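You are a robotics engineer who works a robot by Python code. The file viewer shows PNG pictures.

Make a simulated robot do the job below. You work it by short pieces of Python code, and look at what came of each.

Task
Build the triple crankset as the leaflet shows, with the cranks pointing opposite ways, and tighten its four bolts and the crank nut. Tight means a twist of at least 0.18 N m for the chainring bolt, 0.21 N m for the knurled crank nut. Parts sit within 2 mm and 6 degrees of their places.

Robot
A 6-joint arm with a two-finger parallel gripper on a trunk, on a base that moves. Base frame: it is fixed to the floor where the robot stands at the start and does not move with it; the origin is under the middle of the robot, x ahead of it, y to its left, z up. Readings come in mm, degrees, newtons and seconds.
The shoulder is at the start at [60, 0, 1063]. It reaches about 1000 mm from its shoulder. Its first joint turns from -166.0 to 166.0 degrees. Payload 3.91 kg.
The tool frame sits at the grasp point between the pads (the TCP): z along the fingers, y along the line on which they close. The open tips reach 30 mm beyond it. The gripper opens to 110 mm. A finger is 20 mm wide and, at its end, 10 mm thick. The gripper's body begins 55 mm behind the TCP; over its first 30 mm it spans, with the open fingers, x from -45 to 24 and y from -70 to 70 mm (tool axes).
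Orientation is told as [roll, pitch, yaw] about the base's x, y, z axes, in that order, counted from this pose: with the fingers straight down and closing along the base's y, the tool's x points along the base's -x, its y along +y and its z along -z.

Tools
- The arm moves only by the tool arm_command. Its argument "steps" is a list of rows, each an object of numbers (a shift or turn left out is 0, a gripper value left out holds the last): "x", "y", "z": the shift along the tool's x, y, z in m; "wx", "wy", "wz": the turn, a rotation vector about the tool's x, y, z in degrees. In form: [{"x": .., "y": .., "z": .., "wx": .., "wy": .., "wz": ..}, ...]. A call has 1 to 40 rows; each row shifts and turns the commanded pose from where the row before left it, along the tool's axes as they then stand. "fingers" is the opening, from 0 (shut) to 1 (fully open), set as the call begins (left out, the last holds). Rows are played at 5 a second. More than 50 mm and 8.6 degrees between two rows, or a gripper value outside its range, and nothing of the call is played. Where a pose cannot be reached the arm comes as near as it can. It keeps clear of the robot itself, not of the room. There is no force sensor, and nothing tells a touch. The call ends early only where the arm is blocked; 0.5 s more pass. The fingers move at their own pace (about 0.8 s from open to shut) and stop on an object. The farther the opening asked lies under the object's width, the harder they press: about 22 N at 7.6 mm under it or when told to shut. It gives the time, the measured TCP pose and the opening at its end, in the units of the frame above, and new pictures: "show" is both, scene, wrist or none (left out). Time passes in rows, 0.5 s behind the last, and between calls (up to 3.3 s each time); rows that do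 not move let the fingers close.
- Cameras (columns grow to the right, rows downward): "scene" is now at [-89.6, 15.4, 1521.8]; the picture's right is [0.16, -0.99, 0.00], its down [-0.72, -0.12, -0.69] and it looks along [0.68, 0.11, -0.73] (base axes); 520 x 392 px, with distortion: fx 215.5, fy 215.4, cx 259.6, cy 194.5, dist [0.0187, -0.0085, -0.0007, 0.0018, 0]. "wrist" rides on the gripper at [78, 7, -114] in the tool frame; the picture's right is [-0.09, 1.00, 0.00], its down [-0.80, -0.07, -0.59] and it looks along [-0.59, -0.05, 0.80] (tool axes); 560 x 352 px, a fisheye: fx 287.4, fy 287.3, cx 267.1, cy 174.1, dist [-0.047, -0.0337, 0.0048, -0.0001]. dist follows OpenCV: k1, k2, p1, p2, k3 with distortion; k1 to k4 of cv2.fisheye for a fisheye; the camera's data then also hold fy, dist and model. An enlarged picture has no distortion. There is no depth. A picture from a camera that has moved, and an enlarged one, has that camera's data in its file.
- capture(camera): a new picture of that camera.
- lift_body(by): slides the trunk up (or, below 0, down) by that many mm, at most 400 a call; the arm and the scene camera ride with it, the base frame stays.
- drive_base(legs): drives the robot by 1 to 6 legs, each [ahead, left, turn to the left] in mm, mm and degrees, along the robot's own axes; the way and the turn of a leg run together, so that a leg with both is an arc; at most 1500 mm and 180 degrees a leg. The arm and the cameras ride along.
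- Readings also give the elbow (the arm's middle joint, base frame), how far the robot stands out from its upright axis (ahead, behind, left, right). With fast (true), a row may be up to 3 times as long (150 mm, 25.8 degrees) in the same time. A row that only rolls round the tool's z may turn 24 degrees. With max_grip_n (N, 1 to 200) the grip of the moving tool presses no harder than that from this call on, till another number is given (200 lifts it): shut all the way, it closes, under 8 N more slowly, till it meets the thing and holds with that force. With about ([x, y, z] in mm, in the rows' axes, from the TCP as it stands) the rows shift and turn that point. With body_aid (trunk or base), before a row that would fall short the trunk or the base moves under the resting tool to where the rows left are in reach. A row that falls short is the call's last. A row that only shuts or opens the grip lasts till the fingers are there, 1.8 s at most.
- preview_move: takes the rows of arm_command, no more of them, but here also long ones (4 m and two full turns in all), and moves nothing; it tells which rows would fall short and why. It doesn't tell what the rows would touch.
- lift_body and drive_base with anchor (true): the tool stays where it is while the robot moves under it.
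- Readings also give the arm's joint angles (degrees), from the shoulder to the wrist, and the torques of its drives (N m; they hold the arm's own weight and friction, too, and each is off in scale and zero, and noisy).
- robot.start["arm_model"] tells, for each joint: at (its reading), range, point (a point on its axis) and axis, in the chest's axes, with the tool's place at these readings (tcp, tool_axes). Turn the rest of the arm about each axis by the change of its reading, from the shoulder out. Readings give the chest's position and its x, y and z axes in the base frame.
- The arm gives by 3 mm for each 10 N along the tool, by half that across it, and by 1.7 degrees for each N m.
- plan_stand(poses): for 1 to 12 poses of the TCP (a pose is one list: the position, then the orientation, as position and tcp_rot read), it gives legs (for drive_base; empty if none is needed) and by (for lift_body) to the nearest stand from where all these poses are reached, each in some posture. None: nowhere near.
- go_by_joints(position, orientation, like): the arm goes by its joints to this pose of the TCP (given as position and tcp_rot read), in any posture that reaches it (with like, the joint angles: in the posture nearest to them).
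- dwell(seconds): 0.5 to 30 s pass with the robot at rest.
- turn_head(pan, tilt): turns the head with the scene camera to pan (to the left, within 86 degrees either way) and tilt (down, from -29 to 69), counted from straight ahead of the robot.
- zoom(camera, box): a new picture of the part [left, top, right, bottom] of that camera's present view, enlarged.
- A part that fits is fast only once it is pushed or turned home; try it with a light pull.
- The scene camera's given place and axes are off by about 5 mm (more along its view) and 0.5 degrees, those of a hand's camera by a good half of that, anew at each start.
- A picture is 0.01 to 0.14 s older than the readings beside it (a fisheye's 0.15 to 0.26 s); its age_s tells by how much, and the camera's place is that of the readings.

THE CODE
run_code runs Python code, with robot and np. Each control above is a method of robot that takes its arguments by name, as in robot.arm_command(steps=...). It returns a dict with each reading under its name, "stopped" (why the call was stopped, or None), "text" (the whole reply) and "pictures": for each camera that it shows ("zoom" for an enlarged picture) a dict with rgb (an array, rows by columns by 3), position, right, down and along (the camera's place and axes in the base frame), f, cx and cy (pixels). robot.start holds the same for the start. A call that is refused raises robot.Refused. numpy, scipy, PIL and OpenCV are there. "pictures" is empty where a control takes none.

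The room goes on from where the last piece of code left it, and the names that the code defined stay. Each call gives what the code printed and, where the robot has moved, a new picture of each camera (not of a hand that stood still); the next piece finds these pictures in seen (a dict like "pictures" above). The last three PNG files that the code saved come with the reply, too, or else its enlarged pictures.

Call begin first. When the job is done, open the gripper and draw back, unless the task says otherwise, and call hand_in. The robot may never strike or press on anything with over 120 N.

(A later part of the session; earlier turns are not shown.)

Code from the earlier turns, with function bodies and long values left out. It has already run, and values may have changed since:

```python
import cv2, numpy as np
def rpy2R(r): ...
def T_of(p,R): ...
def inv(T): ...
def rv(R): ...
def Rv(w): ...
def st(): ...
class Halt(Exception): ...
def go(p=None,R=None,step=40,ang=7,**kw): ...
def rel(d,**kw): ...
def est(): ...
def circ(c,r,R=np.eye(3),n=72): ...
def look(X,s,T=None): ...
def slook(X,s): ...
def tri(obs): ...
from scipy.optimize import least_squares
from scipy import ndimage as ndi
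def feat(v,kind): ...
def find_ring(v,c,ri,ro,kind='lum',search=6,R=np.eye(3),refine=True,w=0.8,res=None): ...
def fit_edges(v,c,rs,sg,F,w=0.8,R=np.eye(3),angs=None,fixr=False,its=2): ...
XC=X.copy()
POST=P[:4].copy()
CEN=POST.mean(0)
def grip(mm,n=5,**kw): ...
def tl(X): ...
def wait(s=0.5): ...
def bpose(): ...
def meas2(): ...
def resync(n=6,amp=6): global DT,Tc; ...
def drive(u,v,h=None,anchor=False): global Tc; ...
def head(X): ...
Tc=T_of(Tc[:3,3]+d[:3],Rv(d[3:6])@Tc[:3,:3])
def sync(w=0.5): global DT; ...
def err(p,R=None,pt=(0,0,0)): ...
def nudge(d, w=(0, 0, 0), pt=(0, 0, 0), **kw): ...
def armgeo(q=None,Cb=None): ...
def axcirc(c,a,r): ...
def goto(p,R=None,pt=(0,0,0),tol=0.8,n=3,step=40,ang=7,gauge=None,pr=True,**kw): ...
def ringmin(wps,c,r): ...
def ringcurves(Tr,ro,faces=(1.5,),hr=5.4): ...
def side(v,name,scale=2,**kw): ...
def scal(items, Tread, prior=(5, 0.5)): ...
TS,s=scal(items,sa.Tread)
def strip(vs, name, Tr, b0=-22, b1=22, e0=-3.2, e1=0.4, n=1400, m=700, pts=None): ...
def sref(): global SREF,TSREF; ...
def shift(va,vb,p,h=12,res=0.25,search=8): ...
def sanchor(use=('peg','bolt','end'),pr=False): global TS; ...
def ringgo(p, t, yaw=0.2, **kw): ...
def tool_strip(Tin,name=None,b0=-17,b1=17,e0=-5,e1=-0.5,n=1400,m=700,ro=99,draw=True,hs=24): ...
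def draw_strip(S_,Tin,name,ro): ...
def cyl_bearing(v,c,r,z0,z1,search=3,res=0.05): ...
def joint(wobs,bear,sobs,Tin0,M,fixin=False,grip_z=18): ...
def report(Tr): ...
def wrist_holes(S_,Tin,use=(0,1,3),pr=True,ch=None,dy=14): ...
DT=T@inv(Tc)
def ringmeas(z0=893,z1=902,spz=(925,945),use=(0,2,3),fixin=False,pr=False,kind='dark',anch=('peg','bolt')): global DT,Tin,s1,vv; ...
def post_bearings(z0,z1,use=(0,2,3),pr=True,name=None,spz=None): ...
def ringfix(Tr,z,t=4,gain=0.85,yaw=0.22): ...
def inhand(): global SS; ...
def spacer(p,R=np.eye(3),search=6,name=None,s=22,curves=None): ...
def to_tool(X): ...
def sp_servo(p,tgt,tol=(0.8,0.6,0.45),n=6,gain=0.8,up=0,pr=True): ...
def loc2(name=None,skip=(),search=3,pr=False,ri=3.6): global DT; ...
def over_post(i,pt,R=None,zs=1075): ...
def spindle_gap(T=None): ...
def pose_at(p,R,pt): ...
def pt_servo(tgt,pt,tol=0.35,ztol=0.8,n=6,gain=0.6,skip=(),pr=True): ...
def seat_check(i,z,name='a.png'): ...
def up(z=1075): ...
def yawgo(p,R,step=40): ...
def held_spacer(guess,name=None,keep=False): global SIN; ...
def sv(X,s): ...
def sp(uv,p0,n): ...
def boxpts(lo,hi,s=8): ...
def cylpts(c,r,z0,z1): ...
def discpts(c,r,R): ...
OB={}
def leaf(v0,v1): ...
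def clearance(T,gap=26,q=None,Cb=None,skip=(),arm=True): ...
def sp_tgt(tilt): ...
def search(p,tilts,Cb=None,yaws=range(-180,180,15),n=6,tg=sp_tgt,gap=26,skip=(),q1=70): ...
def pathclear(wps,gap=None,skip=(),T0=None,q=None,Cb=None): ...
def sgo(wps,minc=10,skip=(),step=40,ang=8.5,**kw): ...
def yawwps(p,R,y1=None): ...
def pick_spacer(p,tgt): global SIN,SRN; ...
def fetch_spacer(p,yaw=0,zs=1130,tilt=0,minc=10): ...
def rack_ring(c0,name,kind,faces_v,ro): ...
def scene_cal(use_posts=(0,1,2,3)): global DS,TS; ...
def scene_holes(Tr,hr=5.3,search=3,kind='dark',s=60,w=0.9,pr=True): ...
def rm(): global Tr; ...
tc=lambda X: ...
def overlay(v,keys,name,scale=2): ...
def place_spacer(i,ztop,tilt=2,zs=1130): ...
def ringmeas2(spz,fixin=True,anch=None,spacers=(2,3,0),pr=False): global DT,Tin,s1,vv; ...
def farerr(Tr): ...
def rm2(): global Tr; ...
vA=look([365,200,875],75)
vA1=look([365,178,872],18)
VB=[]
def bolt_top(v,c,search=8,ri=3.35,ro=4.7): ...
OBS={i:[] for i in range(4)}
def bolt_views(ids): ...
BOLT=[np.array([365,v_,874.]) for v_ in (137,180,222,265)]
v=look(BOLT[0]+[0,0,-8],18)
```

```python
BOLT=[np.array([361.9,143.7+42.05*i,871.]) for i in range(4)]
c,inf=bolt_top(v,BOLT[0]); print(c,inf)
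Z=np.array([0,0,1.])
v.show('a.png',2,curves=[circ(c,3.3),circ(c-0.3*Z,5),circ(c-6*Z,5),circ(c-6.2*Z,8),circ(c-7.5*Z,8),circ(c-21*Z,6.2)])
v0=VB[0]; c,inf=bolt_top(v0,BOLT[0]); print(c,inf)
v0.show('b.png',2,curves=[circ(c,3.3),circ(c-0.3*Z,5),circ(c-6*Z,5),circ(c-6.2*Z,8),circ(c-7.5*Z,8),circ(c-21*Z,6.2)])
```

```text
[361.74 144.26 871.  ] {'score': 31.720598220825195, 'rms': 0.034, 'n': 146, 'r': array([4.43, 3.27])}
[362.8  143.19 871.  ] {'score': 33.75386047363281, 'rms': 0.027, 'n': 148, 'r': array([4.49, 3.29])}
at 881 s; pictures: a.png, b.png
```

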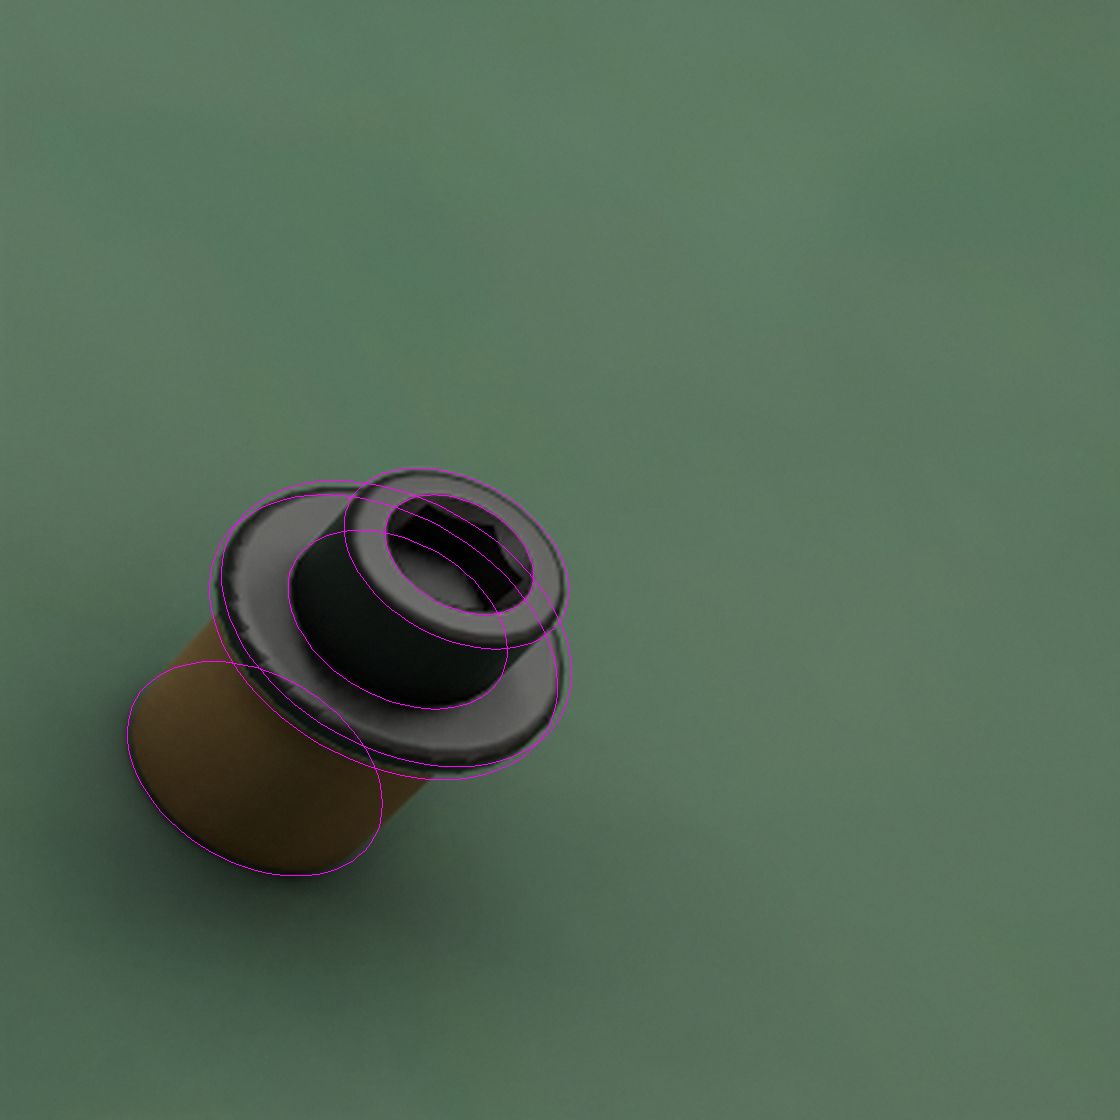

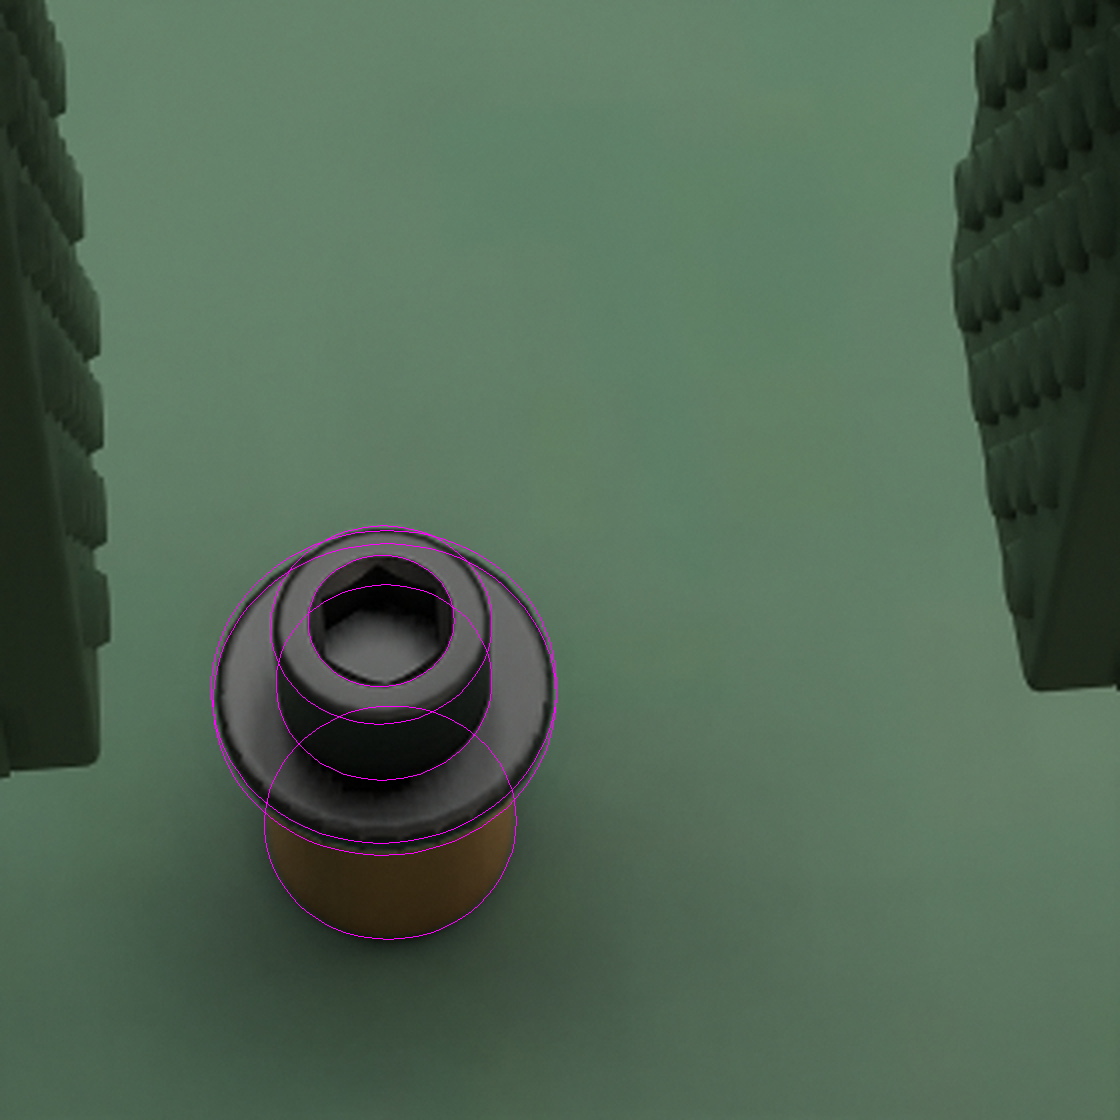

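```python
sgo([([410,225,1075],[0,0,0]),([505,25,1075],[0,0,0])]); grip(110,5); sync()
v=loc2(name='a.png',pr=True); print(v.n,v.e)
vr1=look(CEN,66); vr1.show('b.png',2)
```

```text
path clear (28, 'spindle', array([ 505.,   25., 1075.])) joint margin 40 ik 0
   0 [-0.38  0.13  0.  ] {'score': 118.63407897949219, 'rms': 0.019, 'n': 180, 'r': array([4.54, 3.63])} True
   1 [-0.41  0.19  0.  ] {'score': 137.0009307861328, 'rms': 0.015, 'n': 180, 'r': array([4.56, 3.63])} True
   2 [-0.49  0.12  0.  ] {'score': 122.012939453125, 'rms': 0.024, 'n': 178, 'r': array([4.54, 3.62])} True
   3 [-0.53  0.19  0.  ] {'score': 129.72740173339844, 'rms': 0.029, 'n': 180, 'r': array([4.54, 3.62])} True
4 0.2854606101079793
at 886 s; pictures: scene, wrist, a.png, b.png
```

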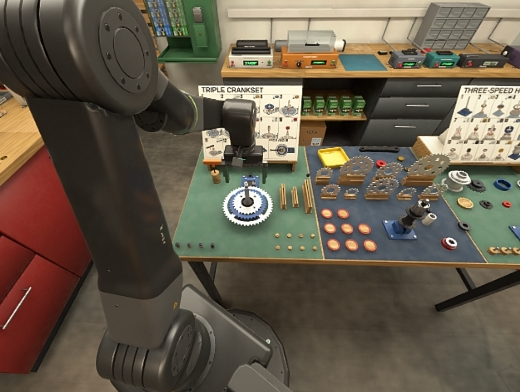

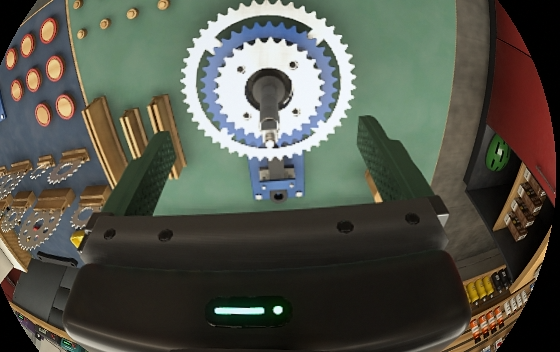

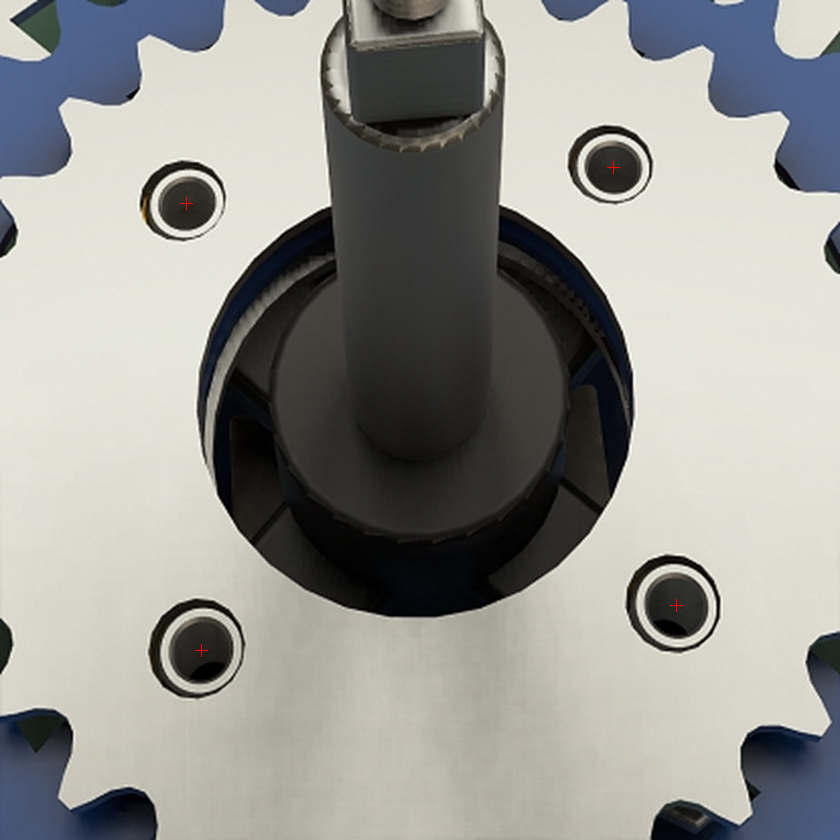

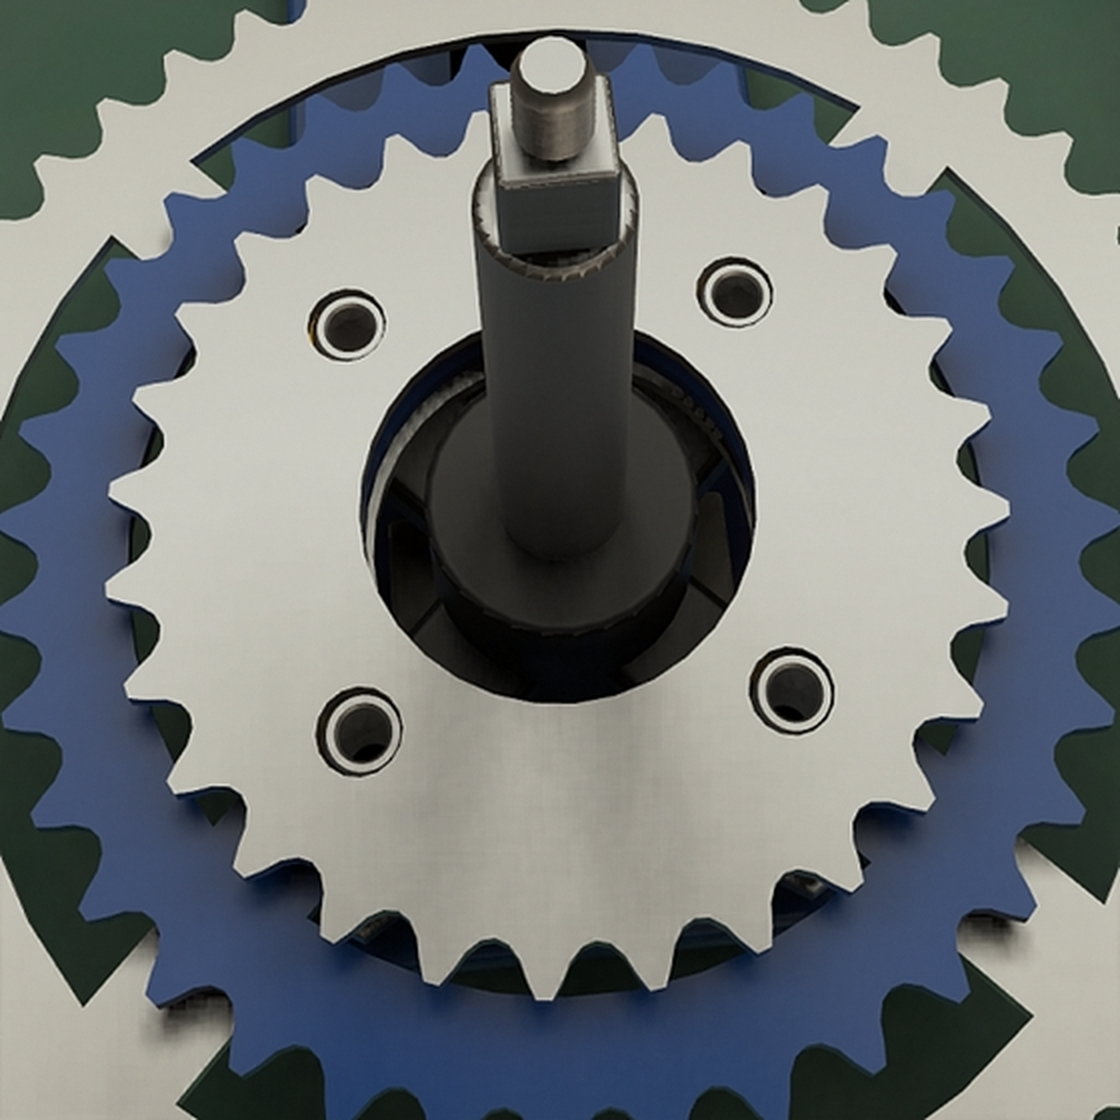

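```python
F=feat(vr1,'R'); th=np.radians(np.arange(0,360,0.25)); rr=np.arange(48,62,0.04)
X=np.array([CEN[0],CEN[1],908.7])+np.stack([np.outer(np.cos(th),rr),np.outer(np.sin(th),rr),np.zeros((len(th),len(rr)))],-1)
Pp=vr1.sample(X,F); ref=Pp[:,:30].mean(1)
D=ndi.gaussian_filter1d(Pp,2,axis=1,order=1)
ro=[]
for i in range(len(th)):
    k=np.argmax(Pp[i]<ref[i]*0.7); lo=max(k-12,0); k2=lo+np.argmin(D[i,lo:k+12]); ro.append(rr[k2])
ro=np.array(ro); ok=(ref>120)&(np.abs(((np.degrees(th)+180)%360)-180)>14)&(ro>49)
E=np.c_[ro*np.cos(th),ro*np.sin(th)][ok]
def basis(t,n=8): return np.c_[np.ones(len(t)),np.column_stack([f(28*k*t) for k in range(1,n+1) for f in (np.cos,np.sin)])]
def res(x):
    q=E-x; t=np.arctan2(q[:,1],q[:,0]); r=np.hypot(*q.T); A=basis(t); co=np.linalg.lstsq(A,r,rcond=None)[0]; res.co=co; return A@co-r
s=least_squares(res,[0,0]); res(s.x); print(s.x,np.abs(s.fun).mean(),np.abs(s.fun).max(),res.co[:5]); CO=res.co; RC=np.array([CEN[0]+s.x[0],CEN[1]+s.x[1],908.7])
t=np.radians(np.arange(0,360,360/28/10)+0.3); 
def outl(t): r=basis(t)@CO; return RC+np.c_[r*np.cos(t),r*np.sin(t),0*t]
EP=outl(t); dT=outl(t+1e-4)-outl(t-1e-4); dT/=np.linalg.norm(dT,axis=1)[:,None]; EN=np.c_[dT[:,1],-dT[:,0],0*t]
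c,rs,inf=fit_edges(vr1,RC,[26.0],[1],F,0.8,angs=np.arange(40,320,2)); print(c-RC,rs,inf)
t2=np.radians(np.arange(0,360,4.)); EP=np.vstack([EP,circ(c,rs[0],n=90)[:-1]]); EN=np.vstack([EN,-np.c_[np.cos(t2),np.sin(t2),0*t2]])
def loc3(name=None,pr=False,dosync=True,v=None):
    # pose gauge from the small ring's outline
    global DT
    if v is None:
        if dosync: sync()
        v=look(RC,64)
    E0=v.T@inv(XC);T=E0.copy();F=ndi.gaussian_filter(feat(v,'R'),0.6)
    # coarse shift in the plane
    g=np.arange(-4,4.01,0.25);best=(-1e9,0,0)
    for a in g:
        S=np.array([[a,b,0] for b in g])[:,None,:]
        sc=np.clip(v.sample(EP-0.5*EN+S,F)-v.sample(EP+0.5*EN+S,F),-40,40).mean(1);k=sc.argmax()
        if sc[k]>best[0]: best=(sc[k],a,g[k])
    T[:3,3]-=[best[1],best[2],0];n=0;e=9
    for w in (0.9,0.5,0.4):
        v.T=T@XC;tt=np.linspace(-w,w,25);X=EP[:,None,:]+EN[:,None,:]*tt[None,:,None]
        uv=v.proj(EP);H,W=F.shape;ins=(uv[:,0]>6)&(uv[:,0]<W-7)&(uv[:,1]>6)&(uv[:,1]<H-7)
        Pp=v.sample(X,F);D=-ndi.gaussian_filter1d(Pp,1.5,axis=1,order=1,mode='nearest');k=D[:,1:-1].argmax(1)+1;ii=np.arange(len(EP))
        y0,y1,y2=D[ii,k-1],D[ii,k],D[ii,k+1];off=np.clip(0.5*(y0-y2)/np.minimum(y0-2*y1+y2,-1e-9),-1,1)
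        ok=ins&(Pp[:,:3].mean(1)-Pp[:,-3:].mean(1)>0.25*Pp[:,:3].mean(1))&(Pp[:,:3].mean(1)>45)&(k>1)&(k<23)
        if ok.sum()<25: break
        dc=v.rc(v.proj(EP[ok]+EN[ok]*((k+off-12)*w/12)[ok,None]));P_=EP[ok];N_=EN[ok]
        def mk(x): return T_of(E0[:3,3]+x[:3],Rv(x[3:])@E0[:3,:3])
        def f(x):
            C=mk(x)@XC;d=dc@C[:3,:3].T;Q=C[:3,3]+d*((908.7-C[2,3])/d[:,2:3])
            return np.r_[((Q-P_)*N_).sum(1)/0.12,x[:3]/0.7,x[3:]/0.12]
        s=least_squares(f,np.r_[T[:3,3]-E0[:3,3],rv(T[:3,:3]@E0[:3,:3].T)],loss='cauchy',f_scale=1.5);T=mk(s.x)
        r=np.abs(s.fun[:-6])*0.12;n=int((r<0.15).sum());e=float(np.median(r))
    if n>=40: DT=T@inv(v.Tc);v.T=T@XC
    else: v.T=E0@XC
    v.n=n;v.e=e
    if pr: print('loc3 n',n,'e %.3f'%e,'shift',T[:3,3]-E0[:3,3],rv(T[:3,:3]@E0[:3,:3].T))
    if name: v.show(name,1.5,curves=[EP[:280],EP[280:]])
    return v
for k in range(2):
    loc2(); A=est(); loc3('a.png',pr=True); print((est()@inv(A))@np.r_[CEN,1]-np.r_[CEN,1],est()[:3,3]-A[:3,3])
```

```text
[0.02 0.46] 0.057350596966648196 3.63625354304137 [55.52 -3.09 -0.33  0.6   0.14]
[-0.01  0.01  0.  ] [np.float64(25.91152373260319)] {'rms': 0.035, 'n': 138}
loc3 n 344 e 0.029 shift [ 0.33 -0.04  0.35] [-0.04  0.    0.01]
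[ 0.01 -0.02 -0.04  0.  ] [ 0.16  0.05 -0.02]
loc3 n 344 e 0.027 shift [ 0.32 -0.02  0.35] [-0.05  0.    0.01]
[-0.   -0.01 -0.04  0.  ] [ 0.14  0.09 -0.02]
at 888 s; pictures: scene, wrist, a.png
```

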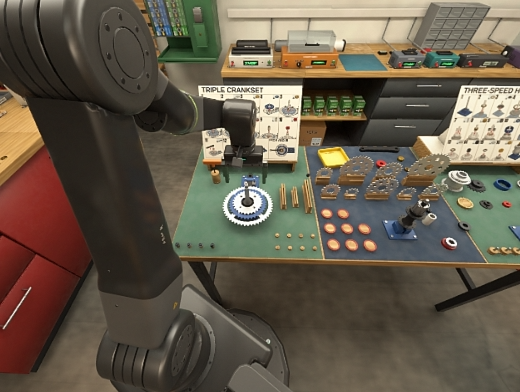

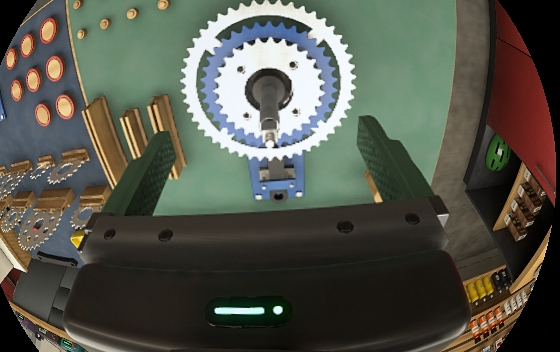

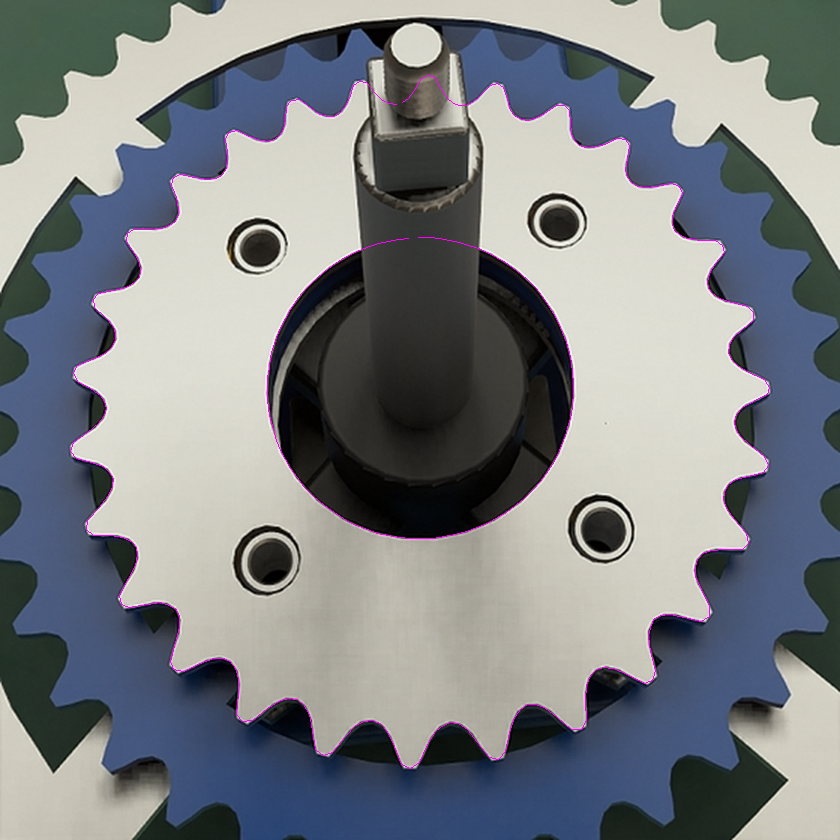

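```python
RB_=3.285
def bolt_see(p,R=np.eye(3),search=5,name=None,s=13):
    v=look(p,s);c,inf=find_ring(v,p,3.3,4.5,'lum',search=search,R=R,refine=False)
    c,rs,inf=fit_edges(v,c,[3.28],[1],feat(v,'lum'),0.4,R,its=3)
    o=v.T[:3,3];c2=o+(c-o)*RB_/rs[0]
    if name: v.show(name,1.5,curves=[circ(c,rs[0],R),circ(c-R[:,2]*6.2,7.75,R)])
    return c,c2,rs[0],inf,v
BT=np.array([3,0,24.7])
def bolt_servo(p,tgt,upz=0,tol=(0.8,0.5,0.5),n=6,gain=0.7):
    for i in range(n+1):
        sync();c,c2,r,inf,v=bolt_see(p)
        if inf['n']<55 or abs(c2[2]-p[2])>5: raise Halt('bolt not seen %s %s'%(inf,c2))
        p=c;d=c+[0,0,upz]-tl(tgt);dt=Tc[:3,:3].T@d
        print('  bolt',c,'z by size %.1f'%c2[2],'err',dt,inf['n'])
        if (np.abs(dt)<tol).all() or i==n: return p,dt
        nudge(d*(gain if np.linalg.norm(d)<2.5 else 1),step=6)
def over_bolt(i,yaw=0,zs=1090):
    R=rpy2R([0,2,yaw]);q=BOLT[i]-R@BT;up(zs);grip(20,2)
    sgo(yawwps([q[0],q[1],zs],R,yaw)+[(q+[0,0,40],R)]);sync()
    e_=Tc[:3,3]-est()[:3,3];go(q+[0,0,14]+e_*0.7,step=15)
    p,dt=bolt_servo(BOLT[i],BT,upz=12,tol=(1,0.8,1.5),n=3)
    nudge([0,0,-8],step=4)
    p,dt=bolt_servo(p,BT,upz=0);bolt_see(p,name='a.png',s=20);return p,dt
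over_bolt(0); st()
s1=slook(BOLT[0],25); s1.T=TS; s1.show('b.png',1.5)
```

```text
path clear (47, 'spindle', array([ 485.,   42., 1090.])) joint margin 32 ik 0
  bolt [362.41 143.69 871.  ] z by size 871.7 err [ 1.46 -1.11  2.54] 90
  bolt [362.65 142.97 871.  ] z by size 871.6 err [-0.56 -1.74 -0.12] 90
  bolt [362.07 144.16 871.  ] z by size 871.3 err [-0.2  -0.52 -0.78] 90
  bolt [362.5  144.49 871.  ] z by size 870.1 err [ 0.15 -0.77  1.9 ] 90
  bolt [361.74 144.3  871.  ] z by size 870.1 err [0.28 0.51 1.31] 90
  bolt [362.65 142.87 871.  ] z by size 871.0 err [-1.22 -0.22  1.63] 90
  bolt [362.09 143.13 871.  ] z by size 871.0 err [-1.1   0.07  0.09] 90
  bolt [362.96 143.91 871.  ] z by size 871.1 err [ 0.09 -0.43  0.21] 90
t902 cmd [366.24 142.36 894.  ] [ 0.  2. -0.] | meas-cmd [0.57 2.6  1.2 ] [-0.  -0.  -0.1] gap 19.9 J [49.2, 43.2, 0.0, 119.4, 1.1, 19.4, 8.5]
at 902 s; pictures: scene, wrist, a.png, b.png
```

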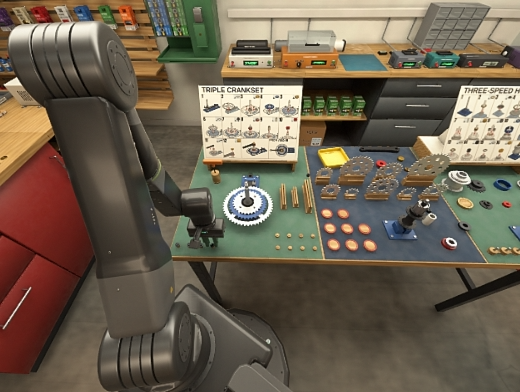

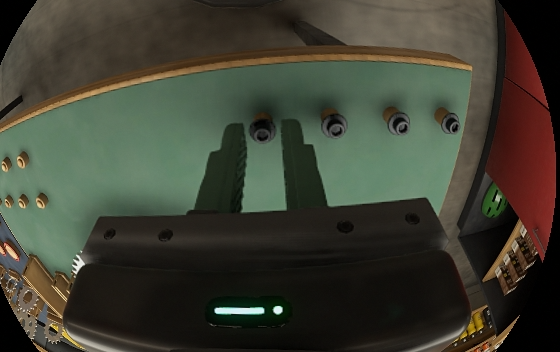

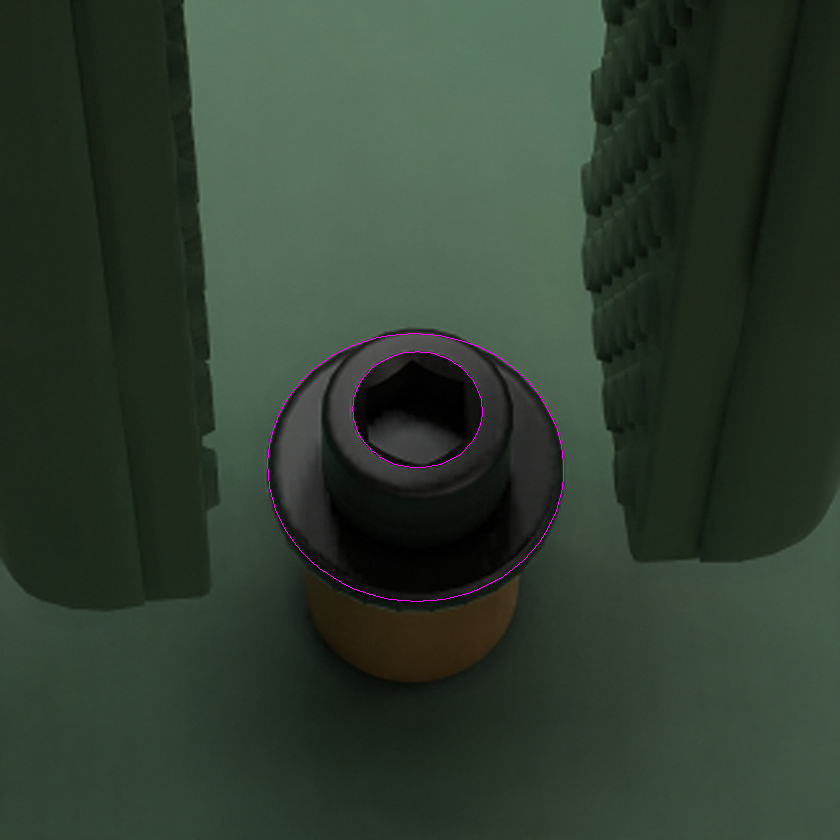

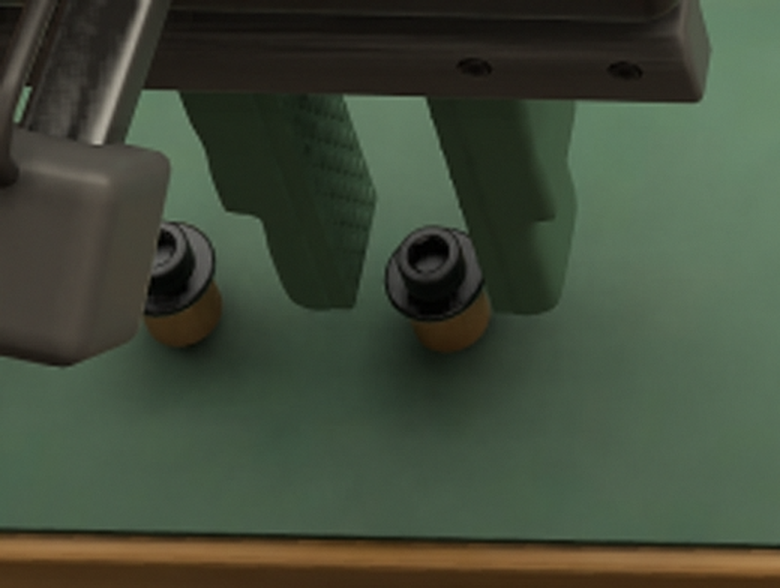

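```python
grip(0,7); wait(); st()
def held_bolt(S0=None,name=None,pr=True):
    global BIN
    S0=BT if S0 is None else S0;R=est()[:3,:3]@BRN
    c,c2,r,inf,v=bolt_see(tl(S0),R,search=2.5,name=name)
    a=to_tool(c);b=to_tool(c2);BIN=(a+b)/2
    if pr: print('held: on plane',a,'by size',b,inf)
    return v
sync(); BRN=est()[:3,:3].T.copy()
held_bolt()
rel([0,0,6],step=2); rel([0,0,24],step=6); sync(); st()
v=held_bolt(name='a.png')
v=look(tl(BIN)-[0,0,10],16); v.show('a.png',1.5)
s1=slook(tl(BIN)-[0,0,10],25); s1.T=TS; s1.show('b.png',1.5)
```

```text
t904 cmd [366.24 142.36 894.  ] [ 0.  2. -0.] | meas-cmd [0.7  2.27 1.7 ] [ 0.1  0.2 -0.2] gap 8.4 J [49.2, 43.1, 0.0, 119.4, 1.2, 19.6, 8.4]
held: on plane [ 3.54 -0.1  24.72] by size [ 3.13 -0.15 25.45] {'rms': 0.01, 'n': 90}
t908 cmd [366.24 142.36 924.  ] [ 0.  2. -0.] | meas-cmd [-0.46  1.6   2.3 ] [ 0.1  0.2 -0.2] gap 8.4 J [49.1, 37.6, 0.0, 119.4, 0.9, 25.0, 8.8]
held: on plane [ 3.54 -0.1  24.72] by size [ 3.11 -0.15 25.49] {'rms': 0.01, 'n': 90}
at 908 s; pictures: scene, wrist, a.png, b.png
```

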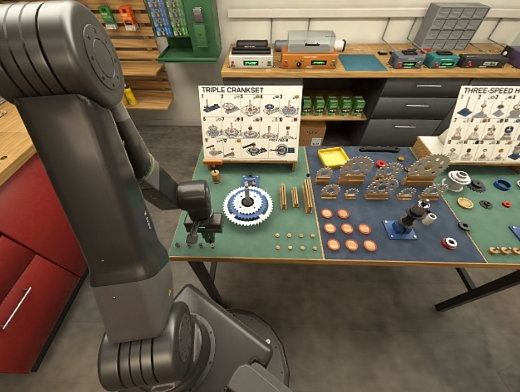

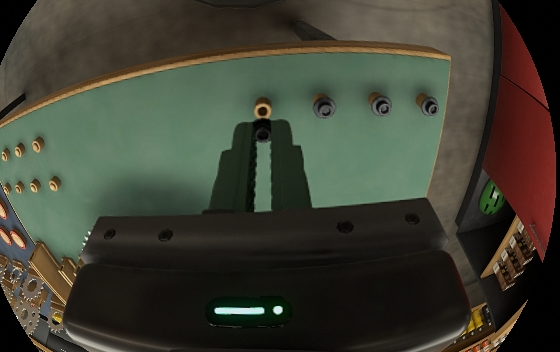

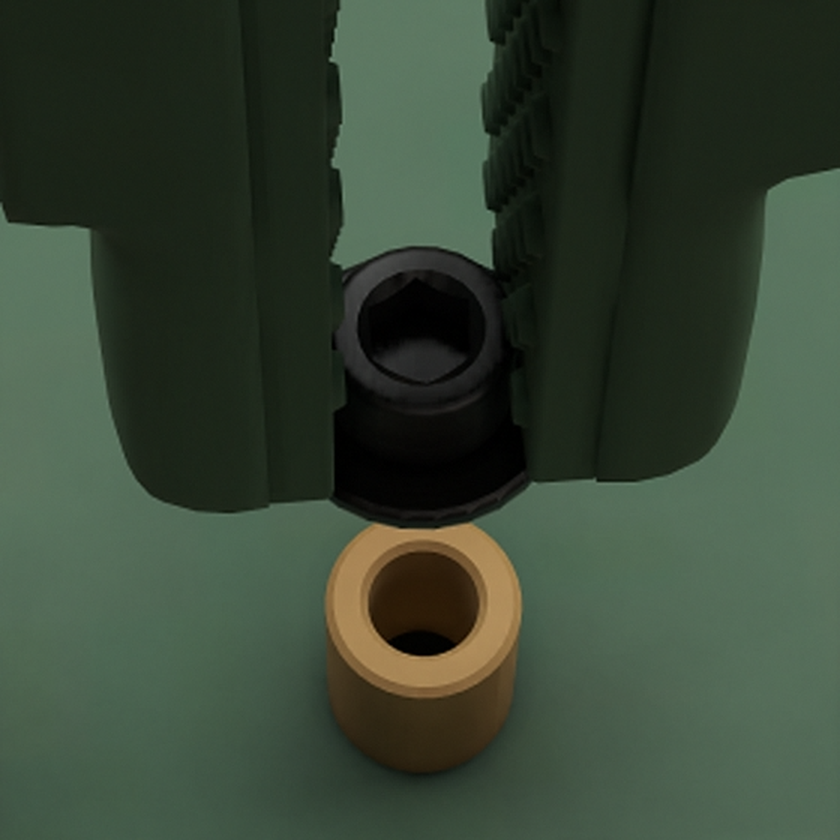

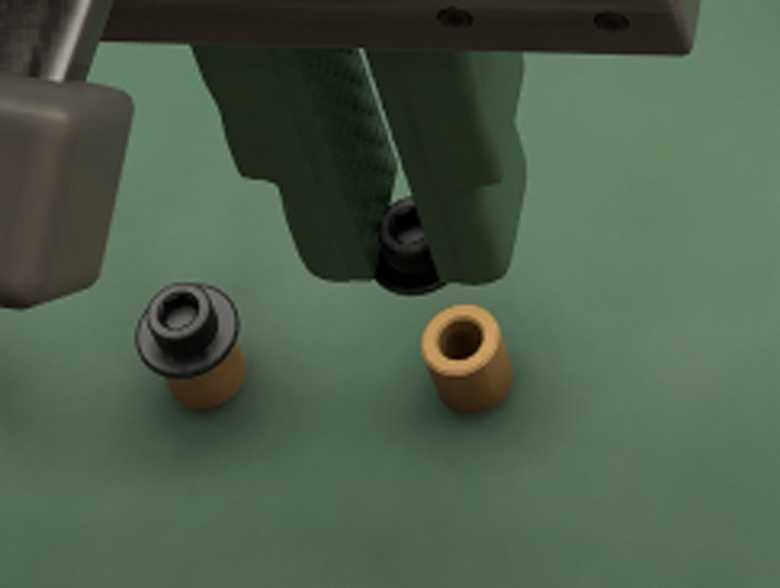

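```python
sgo([([366,143,1060],None),([420,170,1120],[0,35,0])]); sync(); st()
s1=slook(tl(BIN+BRN@[0,0,-10]),18); s1.T=TS
Rw=est()[:3,:3]@BRN; c0=tl(BIN)
s1.show('b.png',2,curves=[circ(c0-Rw[:,2]*7.5,7.75,Rw),circ(c0-Rw[:,2]*17.5,3,Rw)])
s1.show('a.png',2)
print(s1.T[:3,3],np.degrees(np.arccos(np.dot(-Rw[:,2],(c0-s1.T[:3,3])/np.linalg.norm(c0-s1.T[:3,3])))))
```

```text
path clear (141, 'spindle', array([366., 142., 951.])) joint margin 18 ik 0
t910 cmd [ 420.  170. 1120.] [ 0. 35. -0.] | meas-cmd [ 0.39 -0.33  1.  ] [ 0.33  0.   -0.23] gap 8.4 J [49.5, 32.2, 0.0, 84.5, 5.5, 97.9, 8.2]
[   9.66  -39.44 1570.67] 73.8126700514961
at 910 s; pictures: scene, wrist, b.png, a.png
```

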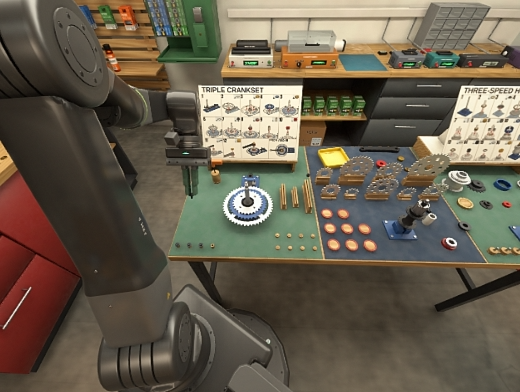

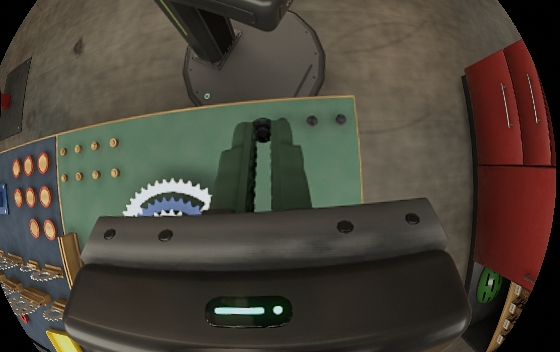

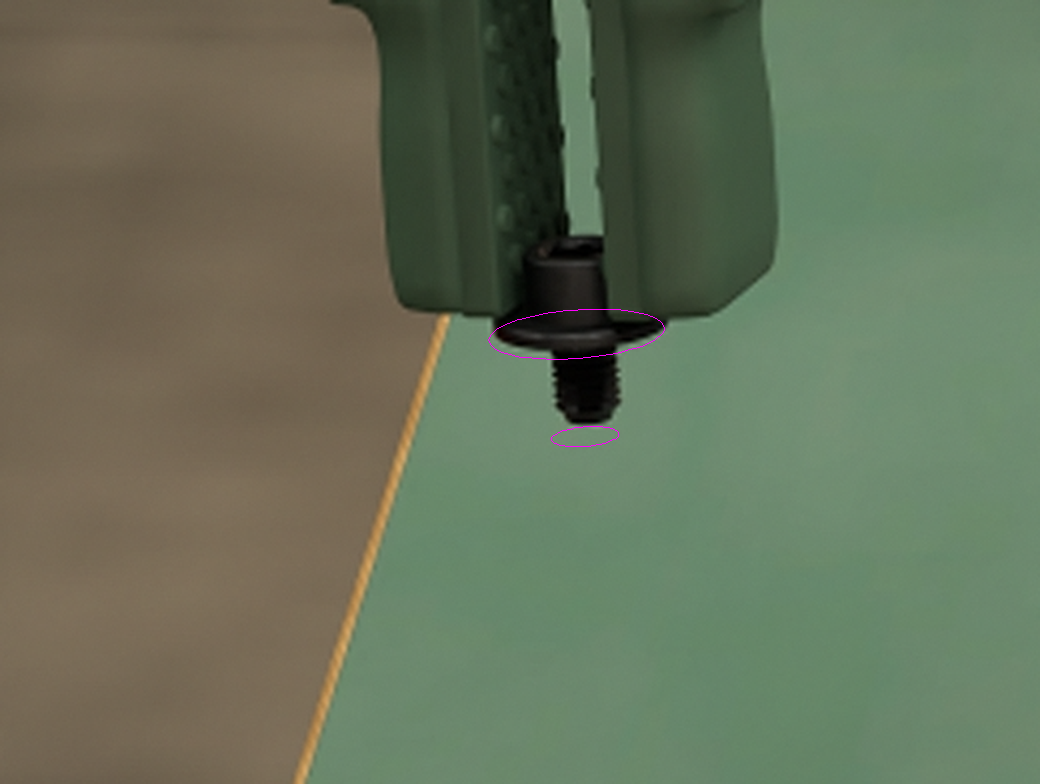

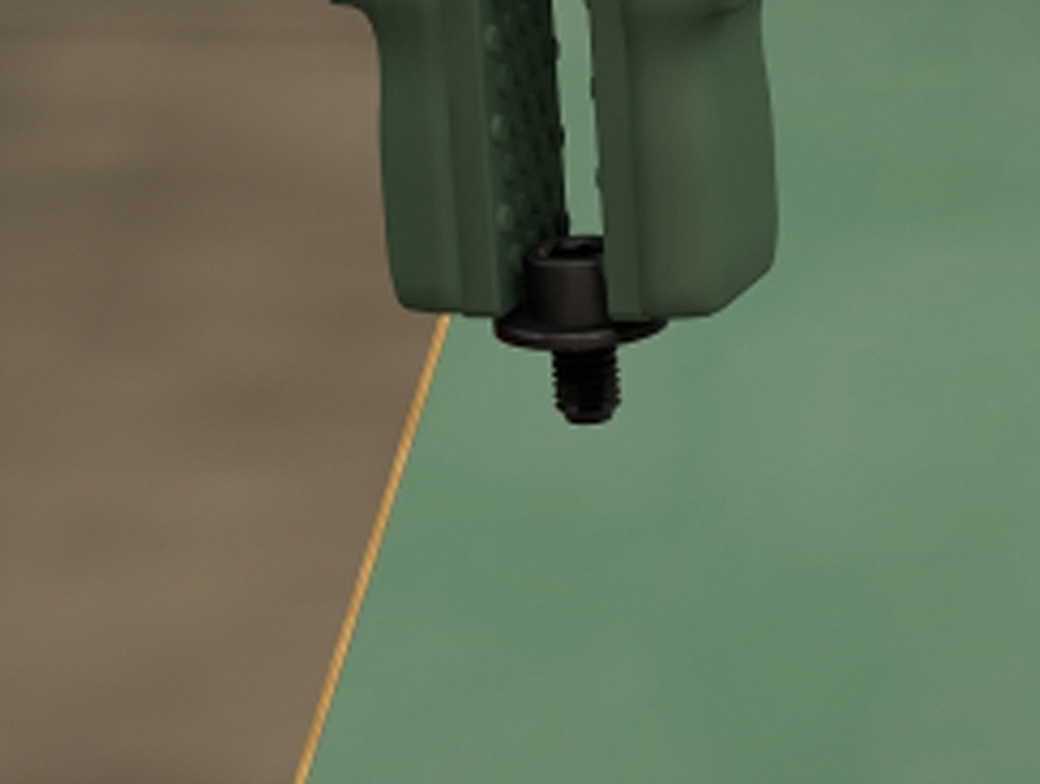

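```python
def btip(): return BIN+BRN@[0,0,-16.5]
for dz in (0,-2,-4):
    print(dz,[(a,round(spindle_gap(pose_at(POST[2]+[0,0,dz],rpy2R([0,2,45+a]),btip())),1)) for a in (-50,-40,-35,-30,-25,-18,0,18,25,30,35,40)])
def ps3(tgt,pt,tol=0.35,ztol=0.8,n=6,gain=0.6,pr=True,w=None):
    for i in range(n+1):
        v=loc3();d=np.array(tgt,float)-tl(pt)
        if pr: print('  n',v.n,'e%.2f'%v.e,'err',d)
        if v.n<40: raise Halt('gauge lost')
        if (np.hypot(d[0],d[1])<tol and abs(d[2])<ztol) or i==n: return d
        g=np.where(np.abs(d)>1.5,1,gain);nudge(d*g,pt=pt,step=6)
def bolt_to(i,psi,zs=1130):
    R=rpy2R([0,2,psi]);SB=btip();q=POST[i]-R@SB
    if Tc[2,3]<zs-30: sgo([([Tc[0,3],Tc[1,3],zs],None)],step=30,minc=8)
    sgo(yawwps([q[0],q[1],zs],R));go([q[0],q[1],1080]);sync();e_=Tc[:3,3]-est()[:3,3]
    sgo([([q[0]+e_[0]/2,q[1]+e_[1]/2,990],None)],step=25,skip=('spindle',))
    ps3(POST[i]+[0,0,36],SB,tol=1.5,ztol=5,n=2,pr=False)
    g=spindle_gap(pose_at(POST[i]-[0,0,4],est()[:3,:3],SB));print('gap',g)
    if g<4.5: raise Halt('spindle gap')
    ps3(POST[i]+[0,0,14],SB,tol=1,ztol=2,n=2,pr=False)
    d=ps3(POST[i]+[0,0,3],SB,tol=0.35,n=8,gain=0.5);return d
bolt_to(2,63); st()
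v=loc3('a.png',pr=True); held_bolt(BIN); 
v=look(POST[2]+[0,0,6],16); v.show('b.png',1.5,curves=[circ(POST[2],3.6),circ(tl(btip()),2.1)])
s1=slook(POST[2]+[0,0,6],20); s1.T=TS; s1.show('c.png',1.5)
```

```text
0 [(-50, np.float64(-2.0)), (-40, np.float64(2.7)), (-35, np.float64(4.7)), (-30, np.float64(6.5)), (-25, np.float64(8.0)), (-18, np.float64(9.7)), (0, np.float64(11.6)), (18, np.float64(9.8)), (25, np.float64(8.1)), (30, np.float64(6.6)), (35, np.float64(4.9)), (40, np.float64(2.9))]
-2 [(-50, np.float64(-2.0)), (-40, np.float64(2.7)), (-35, np.float64(4.7)), (-30, np.float64(6.5)), (-25, np.float64(8.0)), (-18, np.float64(9.7)), (0, np.float64(11.6)), (18, np.float64(9.8)), (25, np.float64(8.1)), (30, np.float64(6.6)), (35, np.float64(4.9)), (40, np.float64(2.9))]
-4 [(-50, np.float64(-2.0)), (-40, np.float64(2.7)), (-35, np.float64(4.7)), (-30, np.float64(6.5)), (-25, np.float64(8.0)), (-18, np.float64(9.7)), (0, np.float64(11.6)), (18, np.float64(9.8)), (25, np.float64(8.1)), (30, np.float64(6.6)), (35, np.float64(4.9)), (40, np.float64(2.9))]
path clear (83, 'spindle', array([ 534.,   75., 1128.])) joint margin 21 ik 0
path clear (112, 'key', array([556.,  57., 990.])) joint margin 54 ik 0
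gap 10.171521867498662
  n 297 e0.02 err [  0.28  -0.63 -11.67]
  n 294 e0.02 err [ 0.33 -0.13 -0.02]
  n 292 e0.02 err [-0.29  0.72 -0.63]
  n 297 e0.02 err [-0.18 -0.04  0.07]
t922 cmd [556.23  54.02 951.12] [-0.  2. 63.] | meas-cmd [-0.57  1.75 -0.02] [-0.04  0.13 -0.3 ] gap 8.4 J [61.8, 47.5, 0.0, 85.8, -2.6, 47.5, -64.2]
loc3 n 295 e 0.024 shift [ 0.41 -0.02  0.09] [-0.03  0.01  0.02]
held: on plane [ 2.51 -0.55 25.07] by size [13.91  0.81  4.83] {'rms': 0.082, 'n': 24}
at 923 s; pictures: scene, wrist, a.png, b.png, c.png
```

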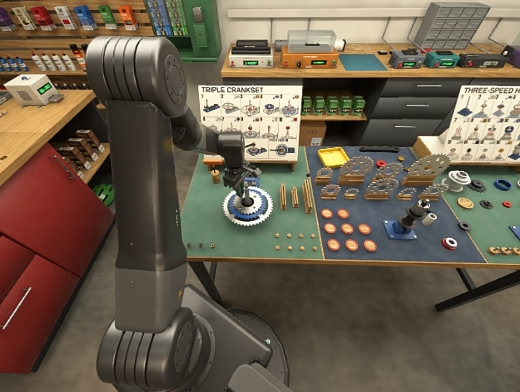

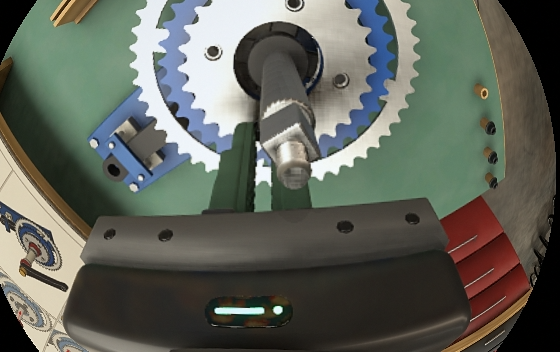

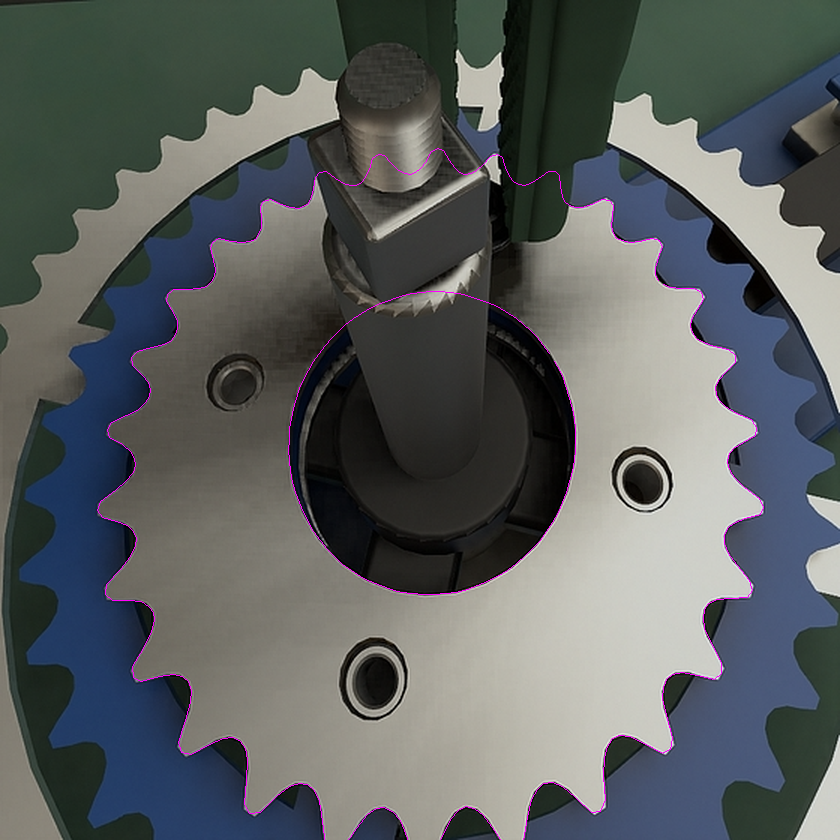

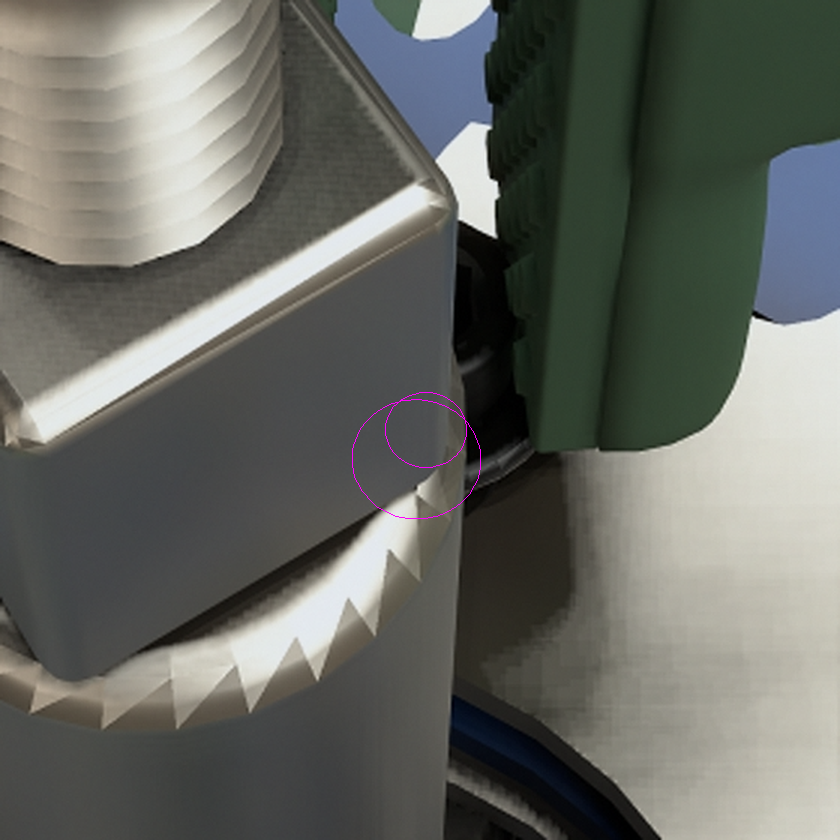

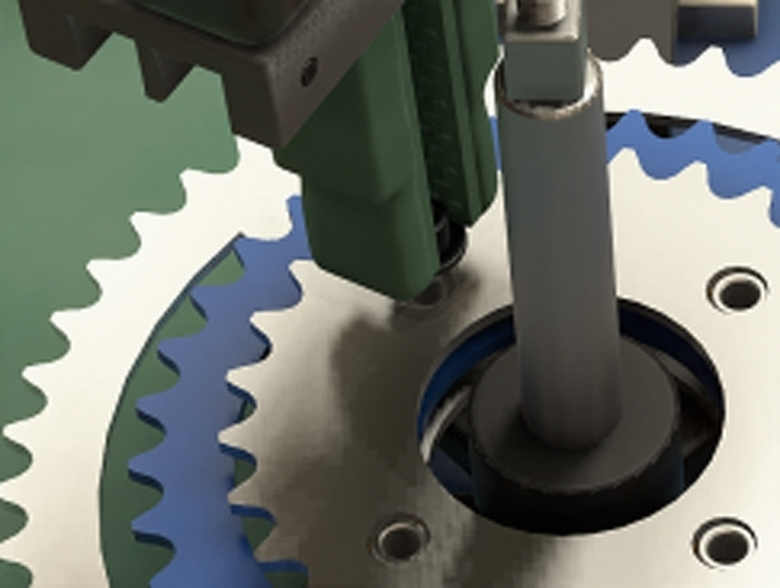

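```python
BIN=np.array([3.33,-0.125,25.1])
def held_bolt(S0=None,name=None,pr=True,upd_=True):
    global BIN
    S0=BIN if S0 is None else S0;R=est()[:3,:3]@BRN
    c,c2,r,inf,v=bolt_see(tl(S0),R,search=2.5,name=name)
    a=to_tool(c);b=to_tool(c2);ok=inf['n']>60 and np.linalg.norm(a-b)<3
    if pr: print('held: on plane',a,'by size',b,inf,ok)
    if ok and upd_: BIN=(a+b)/2
    v.a=a;v.b=b;v.ok=ok
    return v
nudge([0,0,1.5],w=[0,0,12],pt=btip(),ang=4); 
d=ps3(POST[2]+[0,0,2.5],btip(),tol=0.3,n=8,gain=0.5); print(spindle_gap())
held_bolt(upd_=False,name='a.png')
v=look(POST[2]+[0,0,6],16); v.show('b.png',1.5,curves=[circ(POST[2],3.6),circ(tl(btip()),2.1)])
s1=slook(POST[2]+[0,0,6],20); s1.T=TS; s1.show('c.png',1.5)
```

```text
n 294 e0.02 err [ 0.1   0.31 -2.56]
  n 293 e0.02 err [ 0.25 -0.12 -0.23]
7.034387183314807
held: on plane [ 3.23 -0.12 25.1 ] by size [ 26.34   2.53 -16.33] {'rms': 0.025, 'n': 27} False
at 926 s; pictures: scene, wrist, a.png, b.png, c.png
```

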